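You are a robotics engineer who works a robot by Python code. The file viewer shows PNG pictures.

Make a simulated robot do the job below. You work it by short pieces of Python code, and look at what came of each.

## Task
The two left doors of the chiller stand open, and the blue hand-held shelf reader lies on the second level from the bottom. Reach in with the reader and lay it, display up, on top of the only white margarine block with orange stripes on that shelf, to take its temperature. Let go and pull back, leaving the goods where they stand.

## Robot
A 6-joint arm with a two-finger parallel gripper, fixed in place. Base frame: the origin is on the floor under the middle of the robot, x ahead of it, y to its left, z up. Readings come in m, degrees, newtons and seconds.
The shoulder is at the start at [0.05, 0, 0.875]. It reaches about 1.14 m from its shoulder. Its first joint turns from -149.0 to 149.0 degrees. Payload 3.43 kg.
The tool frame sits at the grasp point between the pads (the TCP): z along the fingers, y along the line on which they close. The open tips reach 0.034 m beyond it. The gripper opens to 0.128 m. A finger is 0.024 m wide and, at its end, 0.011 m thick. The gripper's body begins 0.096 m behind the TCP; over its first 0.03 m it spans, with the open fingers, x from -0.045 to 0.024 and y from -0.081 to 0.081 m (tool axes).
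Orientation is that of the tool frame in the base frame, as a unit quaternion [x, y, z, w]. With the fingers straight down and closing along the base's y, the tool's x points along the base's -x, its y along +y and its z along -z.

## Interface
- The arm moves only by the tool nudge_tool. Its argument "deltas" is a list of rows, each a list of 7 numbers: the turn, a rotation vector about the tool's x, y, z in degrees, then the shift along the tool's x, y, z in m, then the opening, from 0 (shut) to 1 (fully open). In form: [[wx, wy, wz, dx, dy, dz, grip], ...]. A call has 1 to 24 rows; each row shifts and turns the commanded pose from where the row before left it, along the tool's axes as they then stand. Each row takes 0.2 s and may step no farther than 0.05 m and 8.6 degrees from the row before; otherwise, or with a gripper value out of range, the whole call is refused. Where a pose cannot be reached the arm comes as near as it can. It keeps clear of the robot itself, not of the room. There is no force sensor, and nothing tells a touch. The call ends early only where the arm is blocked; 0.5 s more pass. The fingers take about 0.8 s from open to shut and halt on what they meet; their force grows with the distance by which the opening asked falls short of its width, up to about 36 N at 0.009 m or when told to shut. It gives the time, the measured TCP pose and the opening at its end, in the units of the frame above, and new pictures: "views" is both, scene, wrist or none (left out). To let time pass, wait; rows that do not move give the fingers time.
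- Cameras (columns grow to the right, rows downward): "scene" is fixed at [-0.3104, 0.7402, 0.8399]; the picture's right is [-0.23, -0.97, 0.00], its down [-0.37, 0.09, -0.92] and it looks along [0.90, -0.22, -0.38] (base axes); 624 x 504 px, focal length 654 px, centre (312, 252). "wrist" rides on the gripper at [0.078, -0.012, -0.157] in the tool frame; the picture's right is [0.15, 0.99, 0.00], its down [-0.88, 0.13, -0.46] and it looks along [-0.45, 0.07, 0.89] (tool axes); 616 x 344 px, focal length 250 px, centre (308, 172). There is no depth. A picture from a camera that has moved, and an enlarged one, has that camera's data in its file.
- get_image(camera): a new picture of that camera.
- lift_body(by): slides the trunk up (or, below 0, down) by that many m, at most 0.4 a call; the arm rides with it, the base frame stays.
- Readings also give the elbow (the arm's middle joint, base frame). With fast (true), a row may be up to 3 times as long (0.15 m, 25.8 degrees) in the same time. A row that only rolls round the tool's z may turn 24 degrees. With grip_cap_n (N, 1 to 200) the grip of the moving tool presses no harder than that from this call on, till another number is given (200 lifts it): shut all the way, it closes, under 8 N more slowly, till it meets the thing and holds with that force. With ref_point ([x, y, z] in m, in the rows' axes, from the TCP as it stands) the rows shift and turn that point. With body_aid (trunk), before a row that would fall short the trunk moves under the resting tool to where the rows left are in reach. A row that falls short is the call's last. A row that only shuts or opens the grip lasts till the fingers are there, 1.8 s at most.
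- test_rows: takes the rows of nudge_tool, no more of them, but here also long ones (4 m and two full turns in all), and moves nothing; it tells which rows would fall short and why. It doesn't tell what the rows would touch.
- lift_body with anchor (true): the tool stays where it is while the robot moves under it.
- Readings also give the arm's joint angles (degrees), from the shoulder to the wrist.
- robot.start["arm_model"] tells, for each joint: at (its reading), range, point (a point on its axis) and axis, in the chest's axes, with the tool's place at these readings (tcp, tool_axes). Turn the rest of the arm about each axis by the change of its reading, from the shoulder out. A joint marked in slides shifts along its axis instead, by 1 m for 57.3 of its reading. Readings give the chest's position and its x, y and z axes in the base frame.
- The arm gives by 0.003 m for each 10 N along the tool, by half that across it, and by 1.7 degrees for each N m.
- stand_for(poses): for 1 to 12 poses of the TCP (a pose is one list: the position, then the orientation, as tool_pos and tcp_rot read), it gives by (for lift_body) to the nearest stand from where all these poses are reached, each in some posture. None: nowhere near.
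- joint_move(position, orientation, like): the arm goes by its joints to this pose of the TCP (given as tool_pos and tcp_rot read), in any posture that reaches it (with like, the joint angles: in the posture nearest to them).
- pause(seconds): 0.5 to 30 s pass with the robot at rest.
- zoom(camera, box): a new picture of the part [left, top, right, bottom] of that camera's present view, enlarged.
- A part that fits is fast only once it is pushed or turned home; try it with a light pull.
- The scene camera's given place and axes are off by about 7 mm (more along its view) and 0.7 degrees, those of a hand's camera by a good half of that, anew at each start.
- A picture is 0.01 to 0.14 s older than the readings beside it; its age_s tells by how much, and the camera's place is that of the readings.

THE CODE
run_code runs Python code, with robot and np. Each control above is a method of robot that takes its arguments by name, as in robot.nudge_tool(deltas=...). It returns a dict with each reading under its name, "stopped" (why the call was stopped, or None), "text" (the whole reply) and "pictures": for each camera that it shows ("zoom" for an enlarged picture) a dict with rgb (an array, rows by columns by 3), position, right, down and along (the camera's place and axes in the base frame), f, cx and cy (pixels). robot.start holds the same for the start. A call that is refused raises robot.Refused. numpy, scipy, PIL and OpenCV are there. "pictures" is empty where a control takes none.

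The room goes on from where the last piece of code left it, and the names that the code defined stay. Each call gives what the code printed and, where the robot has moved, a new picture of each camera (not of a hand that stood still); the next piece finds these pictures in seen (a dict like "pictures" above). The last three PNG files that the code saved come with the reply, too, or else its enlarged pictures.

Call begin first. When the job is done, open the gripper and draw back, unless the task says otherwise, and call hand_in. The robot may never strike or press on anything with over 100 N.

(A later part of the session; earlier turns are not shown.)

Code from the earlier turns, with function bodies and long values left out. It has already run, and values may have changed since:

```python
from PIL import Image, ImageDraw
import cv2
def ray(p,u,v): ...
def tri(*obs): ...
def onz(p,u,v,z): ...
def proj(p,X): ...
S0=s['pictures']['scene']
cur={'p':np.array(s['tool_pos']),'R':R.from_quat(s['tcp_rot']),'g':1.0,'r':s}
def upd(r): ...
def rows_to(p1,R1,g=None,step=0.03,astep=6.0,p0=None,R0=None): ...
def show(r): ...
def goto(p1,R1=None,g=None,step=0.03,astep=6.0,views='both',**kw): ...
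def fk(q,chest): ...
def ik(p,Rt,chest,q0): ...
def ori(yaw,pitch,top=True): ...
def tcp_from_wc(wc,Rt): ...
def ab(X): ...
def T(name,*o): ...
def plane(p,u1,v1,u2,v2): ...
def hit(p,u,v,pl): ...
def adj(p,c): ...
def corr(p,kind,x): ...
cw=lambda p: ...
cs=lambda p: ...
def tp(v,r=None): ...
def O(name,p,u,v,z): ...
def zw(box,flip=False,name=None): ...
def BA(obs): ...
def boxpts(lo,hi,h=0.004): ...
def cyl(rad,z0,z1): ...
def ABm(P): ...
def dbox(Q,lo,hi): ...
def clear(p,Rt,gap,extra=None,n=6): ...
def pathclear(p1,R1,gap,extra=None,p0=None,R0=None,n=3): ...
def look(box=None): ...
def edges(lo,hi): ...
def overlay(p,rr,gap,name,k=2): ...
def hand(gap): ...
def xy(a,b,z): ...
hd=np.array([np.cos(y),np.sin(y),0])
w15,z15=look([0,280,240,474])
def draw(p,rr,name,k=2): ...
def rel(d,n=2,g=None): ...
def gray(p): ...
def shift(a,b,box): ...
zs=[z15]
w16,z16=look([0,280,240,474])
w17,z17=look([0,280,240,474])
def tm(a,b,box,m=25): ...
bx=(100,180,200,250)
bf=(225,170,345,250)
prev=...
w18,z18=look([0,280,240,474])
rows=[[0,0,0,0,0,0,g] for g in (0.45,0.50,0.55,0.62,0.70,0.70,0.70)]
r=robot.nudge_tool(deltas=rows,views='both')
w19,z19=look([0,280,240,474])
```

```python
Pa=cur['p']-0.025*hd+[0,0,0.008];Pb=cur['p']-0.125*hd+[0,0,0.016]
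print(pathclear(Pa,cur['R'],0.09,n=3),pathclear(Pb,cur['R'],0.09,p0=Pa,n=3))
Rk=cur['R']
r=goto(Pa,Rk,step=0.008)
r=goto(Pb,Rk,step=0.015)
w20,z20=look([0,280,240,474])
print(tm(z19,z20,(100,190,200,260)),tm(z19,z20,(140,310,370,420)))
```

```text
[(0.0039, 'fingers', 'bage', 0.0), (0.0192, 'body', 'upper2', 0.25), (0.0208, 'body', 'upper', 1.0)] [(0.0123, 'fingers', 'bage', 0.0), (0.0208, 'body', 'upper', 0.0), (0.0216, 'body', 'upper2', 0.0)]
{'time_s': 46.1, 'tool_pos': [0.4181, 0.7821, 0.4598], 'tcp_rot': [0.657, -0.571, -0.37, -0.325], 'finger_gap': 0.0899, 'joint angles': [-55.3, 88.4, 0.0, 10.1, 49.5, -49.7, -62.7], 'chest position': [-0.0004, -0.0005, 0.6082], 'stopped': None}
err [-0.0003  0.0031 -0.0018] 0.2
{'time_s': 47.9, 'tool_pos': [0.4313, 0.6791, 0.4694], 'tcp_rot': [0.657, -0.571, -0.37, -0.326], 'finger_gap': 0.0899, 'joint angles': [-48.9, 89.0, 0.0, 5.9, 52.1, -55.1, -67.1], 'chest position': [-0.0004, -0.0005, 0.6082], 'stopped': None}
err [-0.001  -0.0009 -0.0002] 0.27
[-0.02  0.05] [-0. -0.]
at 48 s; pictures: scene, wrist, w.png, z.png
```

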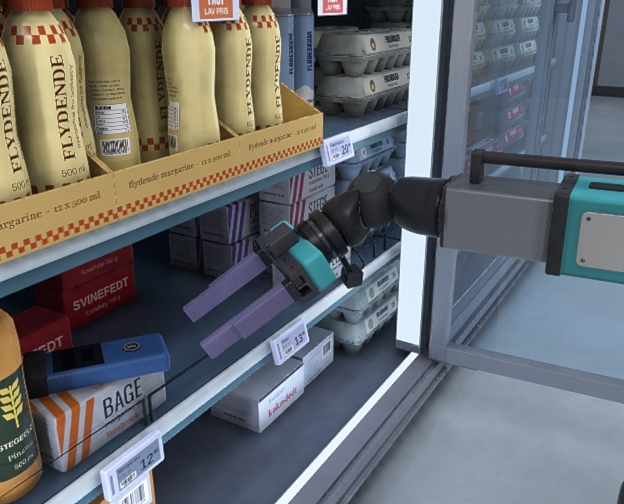

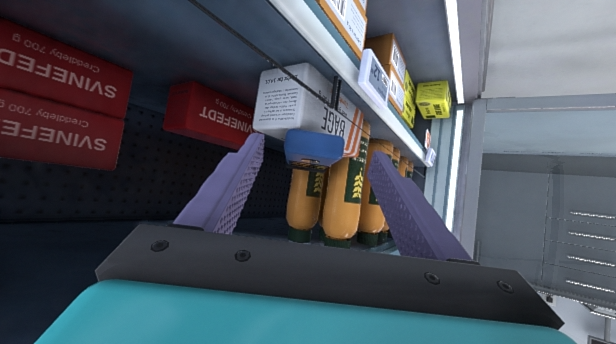

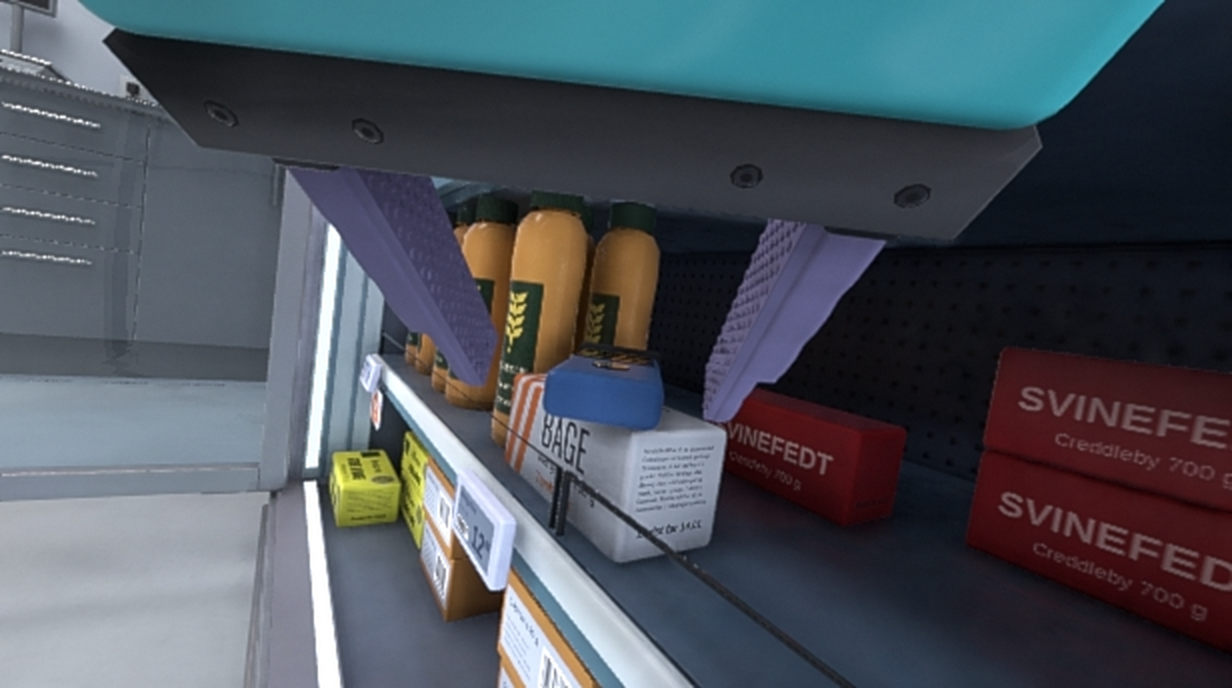

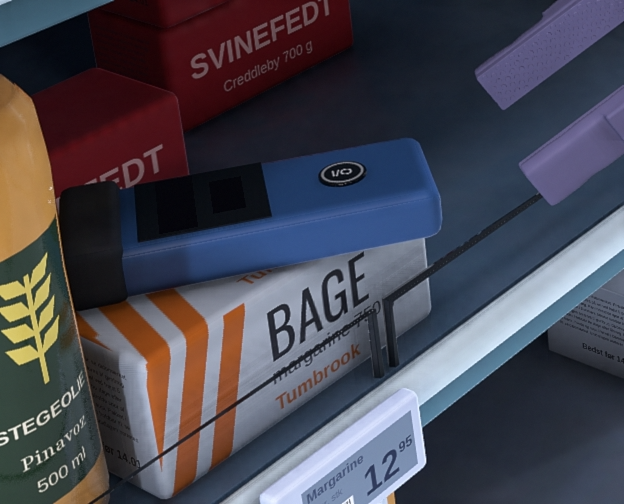

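```python
wc=np.array([0.445,0.385,0.615]);R1=ori(95,33,False)
print(pathclear(tcp_from_wc(wc,R1),R1,0.09,n=3))
r=goto(tcp_from_wc(wc,R1),R1,step=0.02)
rows=[];p0=cur['p'];R0=cur['R']
for pt,yw_ in zip(np.linspace(33,90,11)[1:],np.linspace(95,80,11)[1:]):
    Rn=ori(yw_,pt,False);pn=tcp_from_wc(wc,Rn);rows+=rows_to(pn,Rn,g=1.0,p0=p0,R0=R0,step=0.04,astep=8);p0,R0=pn,Rn
t=robot.test_rows(deltas=rows)['text'];print(t)
if 'every row' in t:
    r=robot.nudge_tool(deltas=rows,views='both');upd(r);cur['g']=1.0;show(r)
r=robot.pause(seconds=3)
zf=robot.zoom(camera='scene',box=[0,280,240,474])['pictures']['zoom']
print(tm(z19,zf,(100,190,200,260)),tm(z19,zf,(140,310,370,420)))
Sf=robot.get_image(camera='scene')['pictures']['scene']
for nm,b in [('bage',(60,400,140,450)),('bottle',(6,380,30,470)),('red',(60,265,135,310)),('stege',(275,240,350,295)),('upper',(60,60,300,200))]: print(nm,tm(S0,Sf,b,m=5))
Image.fromarray(np.hstack([S0['rgb'],Sf['rgb']])).save('cmp.png');Image.fromarray(zf['rgb']).save('z.png')
```

```text
[(0.0431, 'body', 'upper', 0.0), (0.048, 'body', 'upper2', 0.0), (0.0533, 'fingers', 'rail', 0.0)]
{'time_s': 49.4, 'tool_pos': [0.4287, 0.5903, 0.4832], 'tcp_rot': [0.65, -0.593, -0.354, -0.316], 'finger_gap': 0.0899, 'joint angles': [-44.0, 91.1, 0.0, 2.0, 49.7, -59.6, -65.1], 'chest position': [-0.0004, -0.0005, 0.6082], 'stopped': None}
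err [ 0.0017 -0.0002  0.0022] 0.81
every row is in reach
{'time_s': 51.9, 'tool_pos': [0.4431, 0.3841, 0.3695], 'tcp_rot': [-0.64, 0.769, 0.001, 0.0], 'finger_gap': 0.1278, 'joint angles': [-44.3, 90.8, 0.0, 1.7, 0.1, -90.6, -35.3], 'chest position': [-0.0004, -0.0005, 0.6082], 'stopped': None}
[-0.02  0.03] [-0.   -0.01]
bage [0.   0.01]
bottle [-0.02  0.  ]
red [-0.01 -0.02]
stege [-0.  0.]
upper [-0.01 -0.  ]
at 55 s; pictures: scene, wrist, cmp.png, z.png
```

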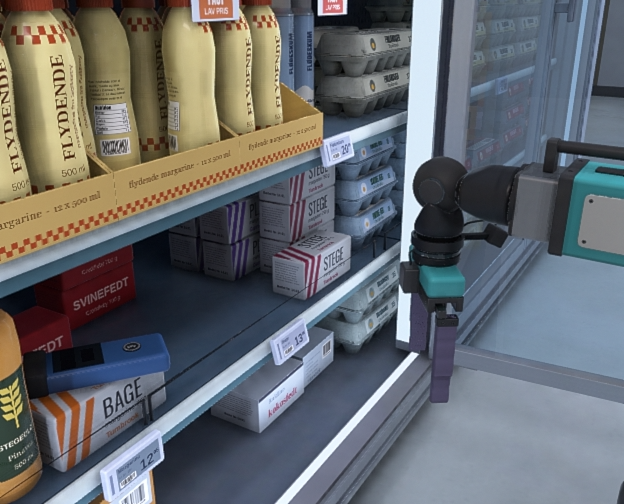

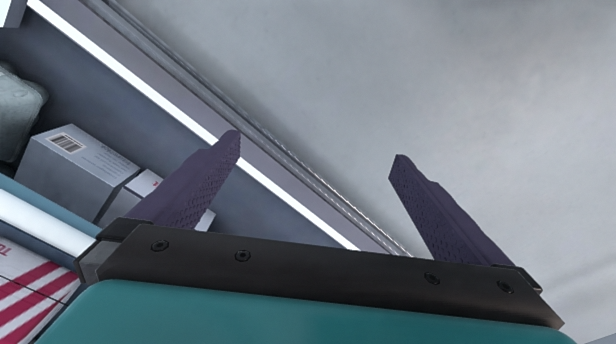

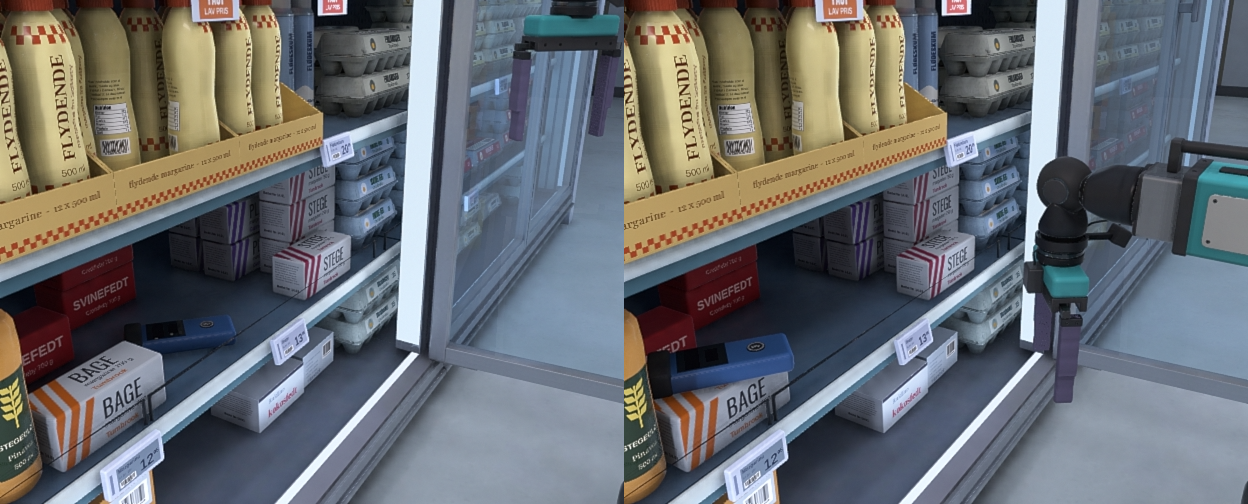

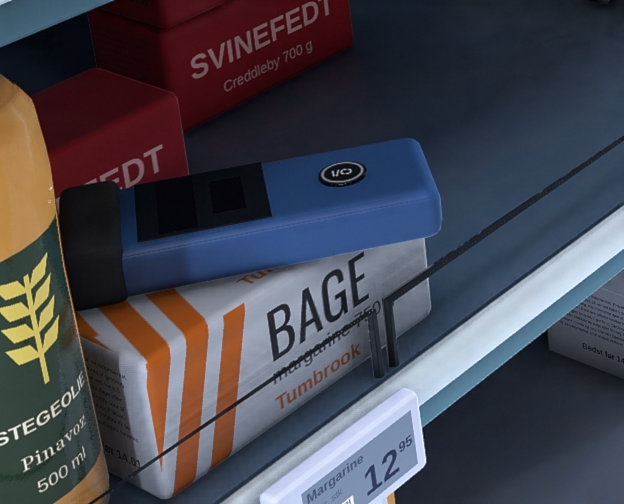

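Request:
hand_in()

```text
Handed in.
```

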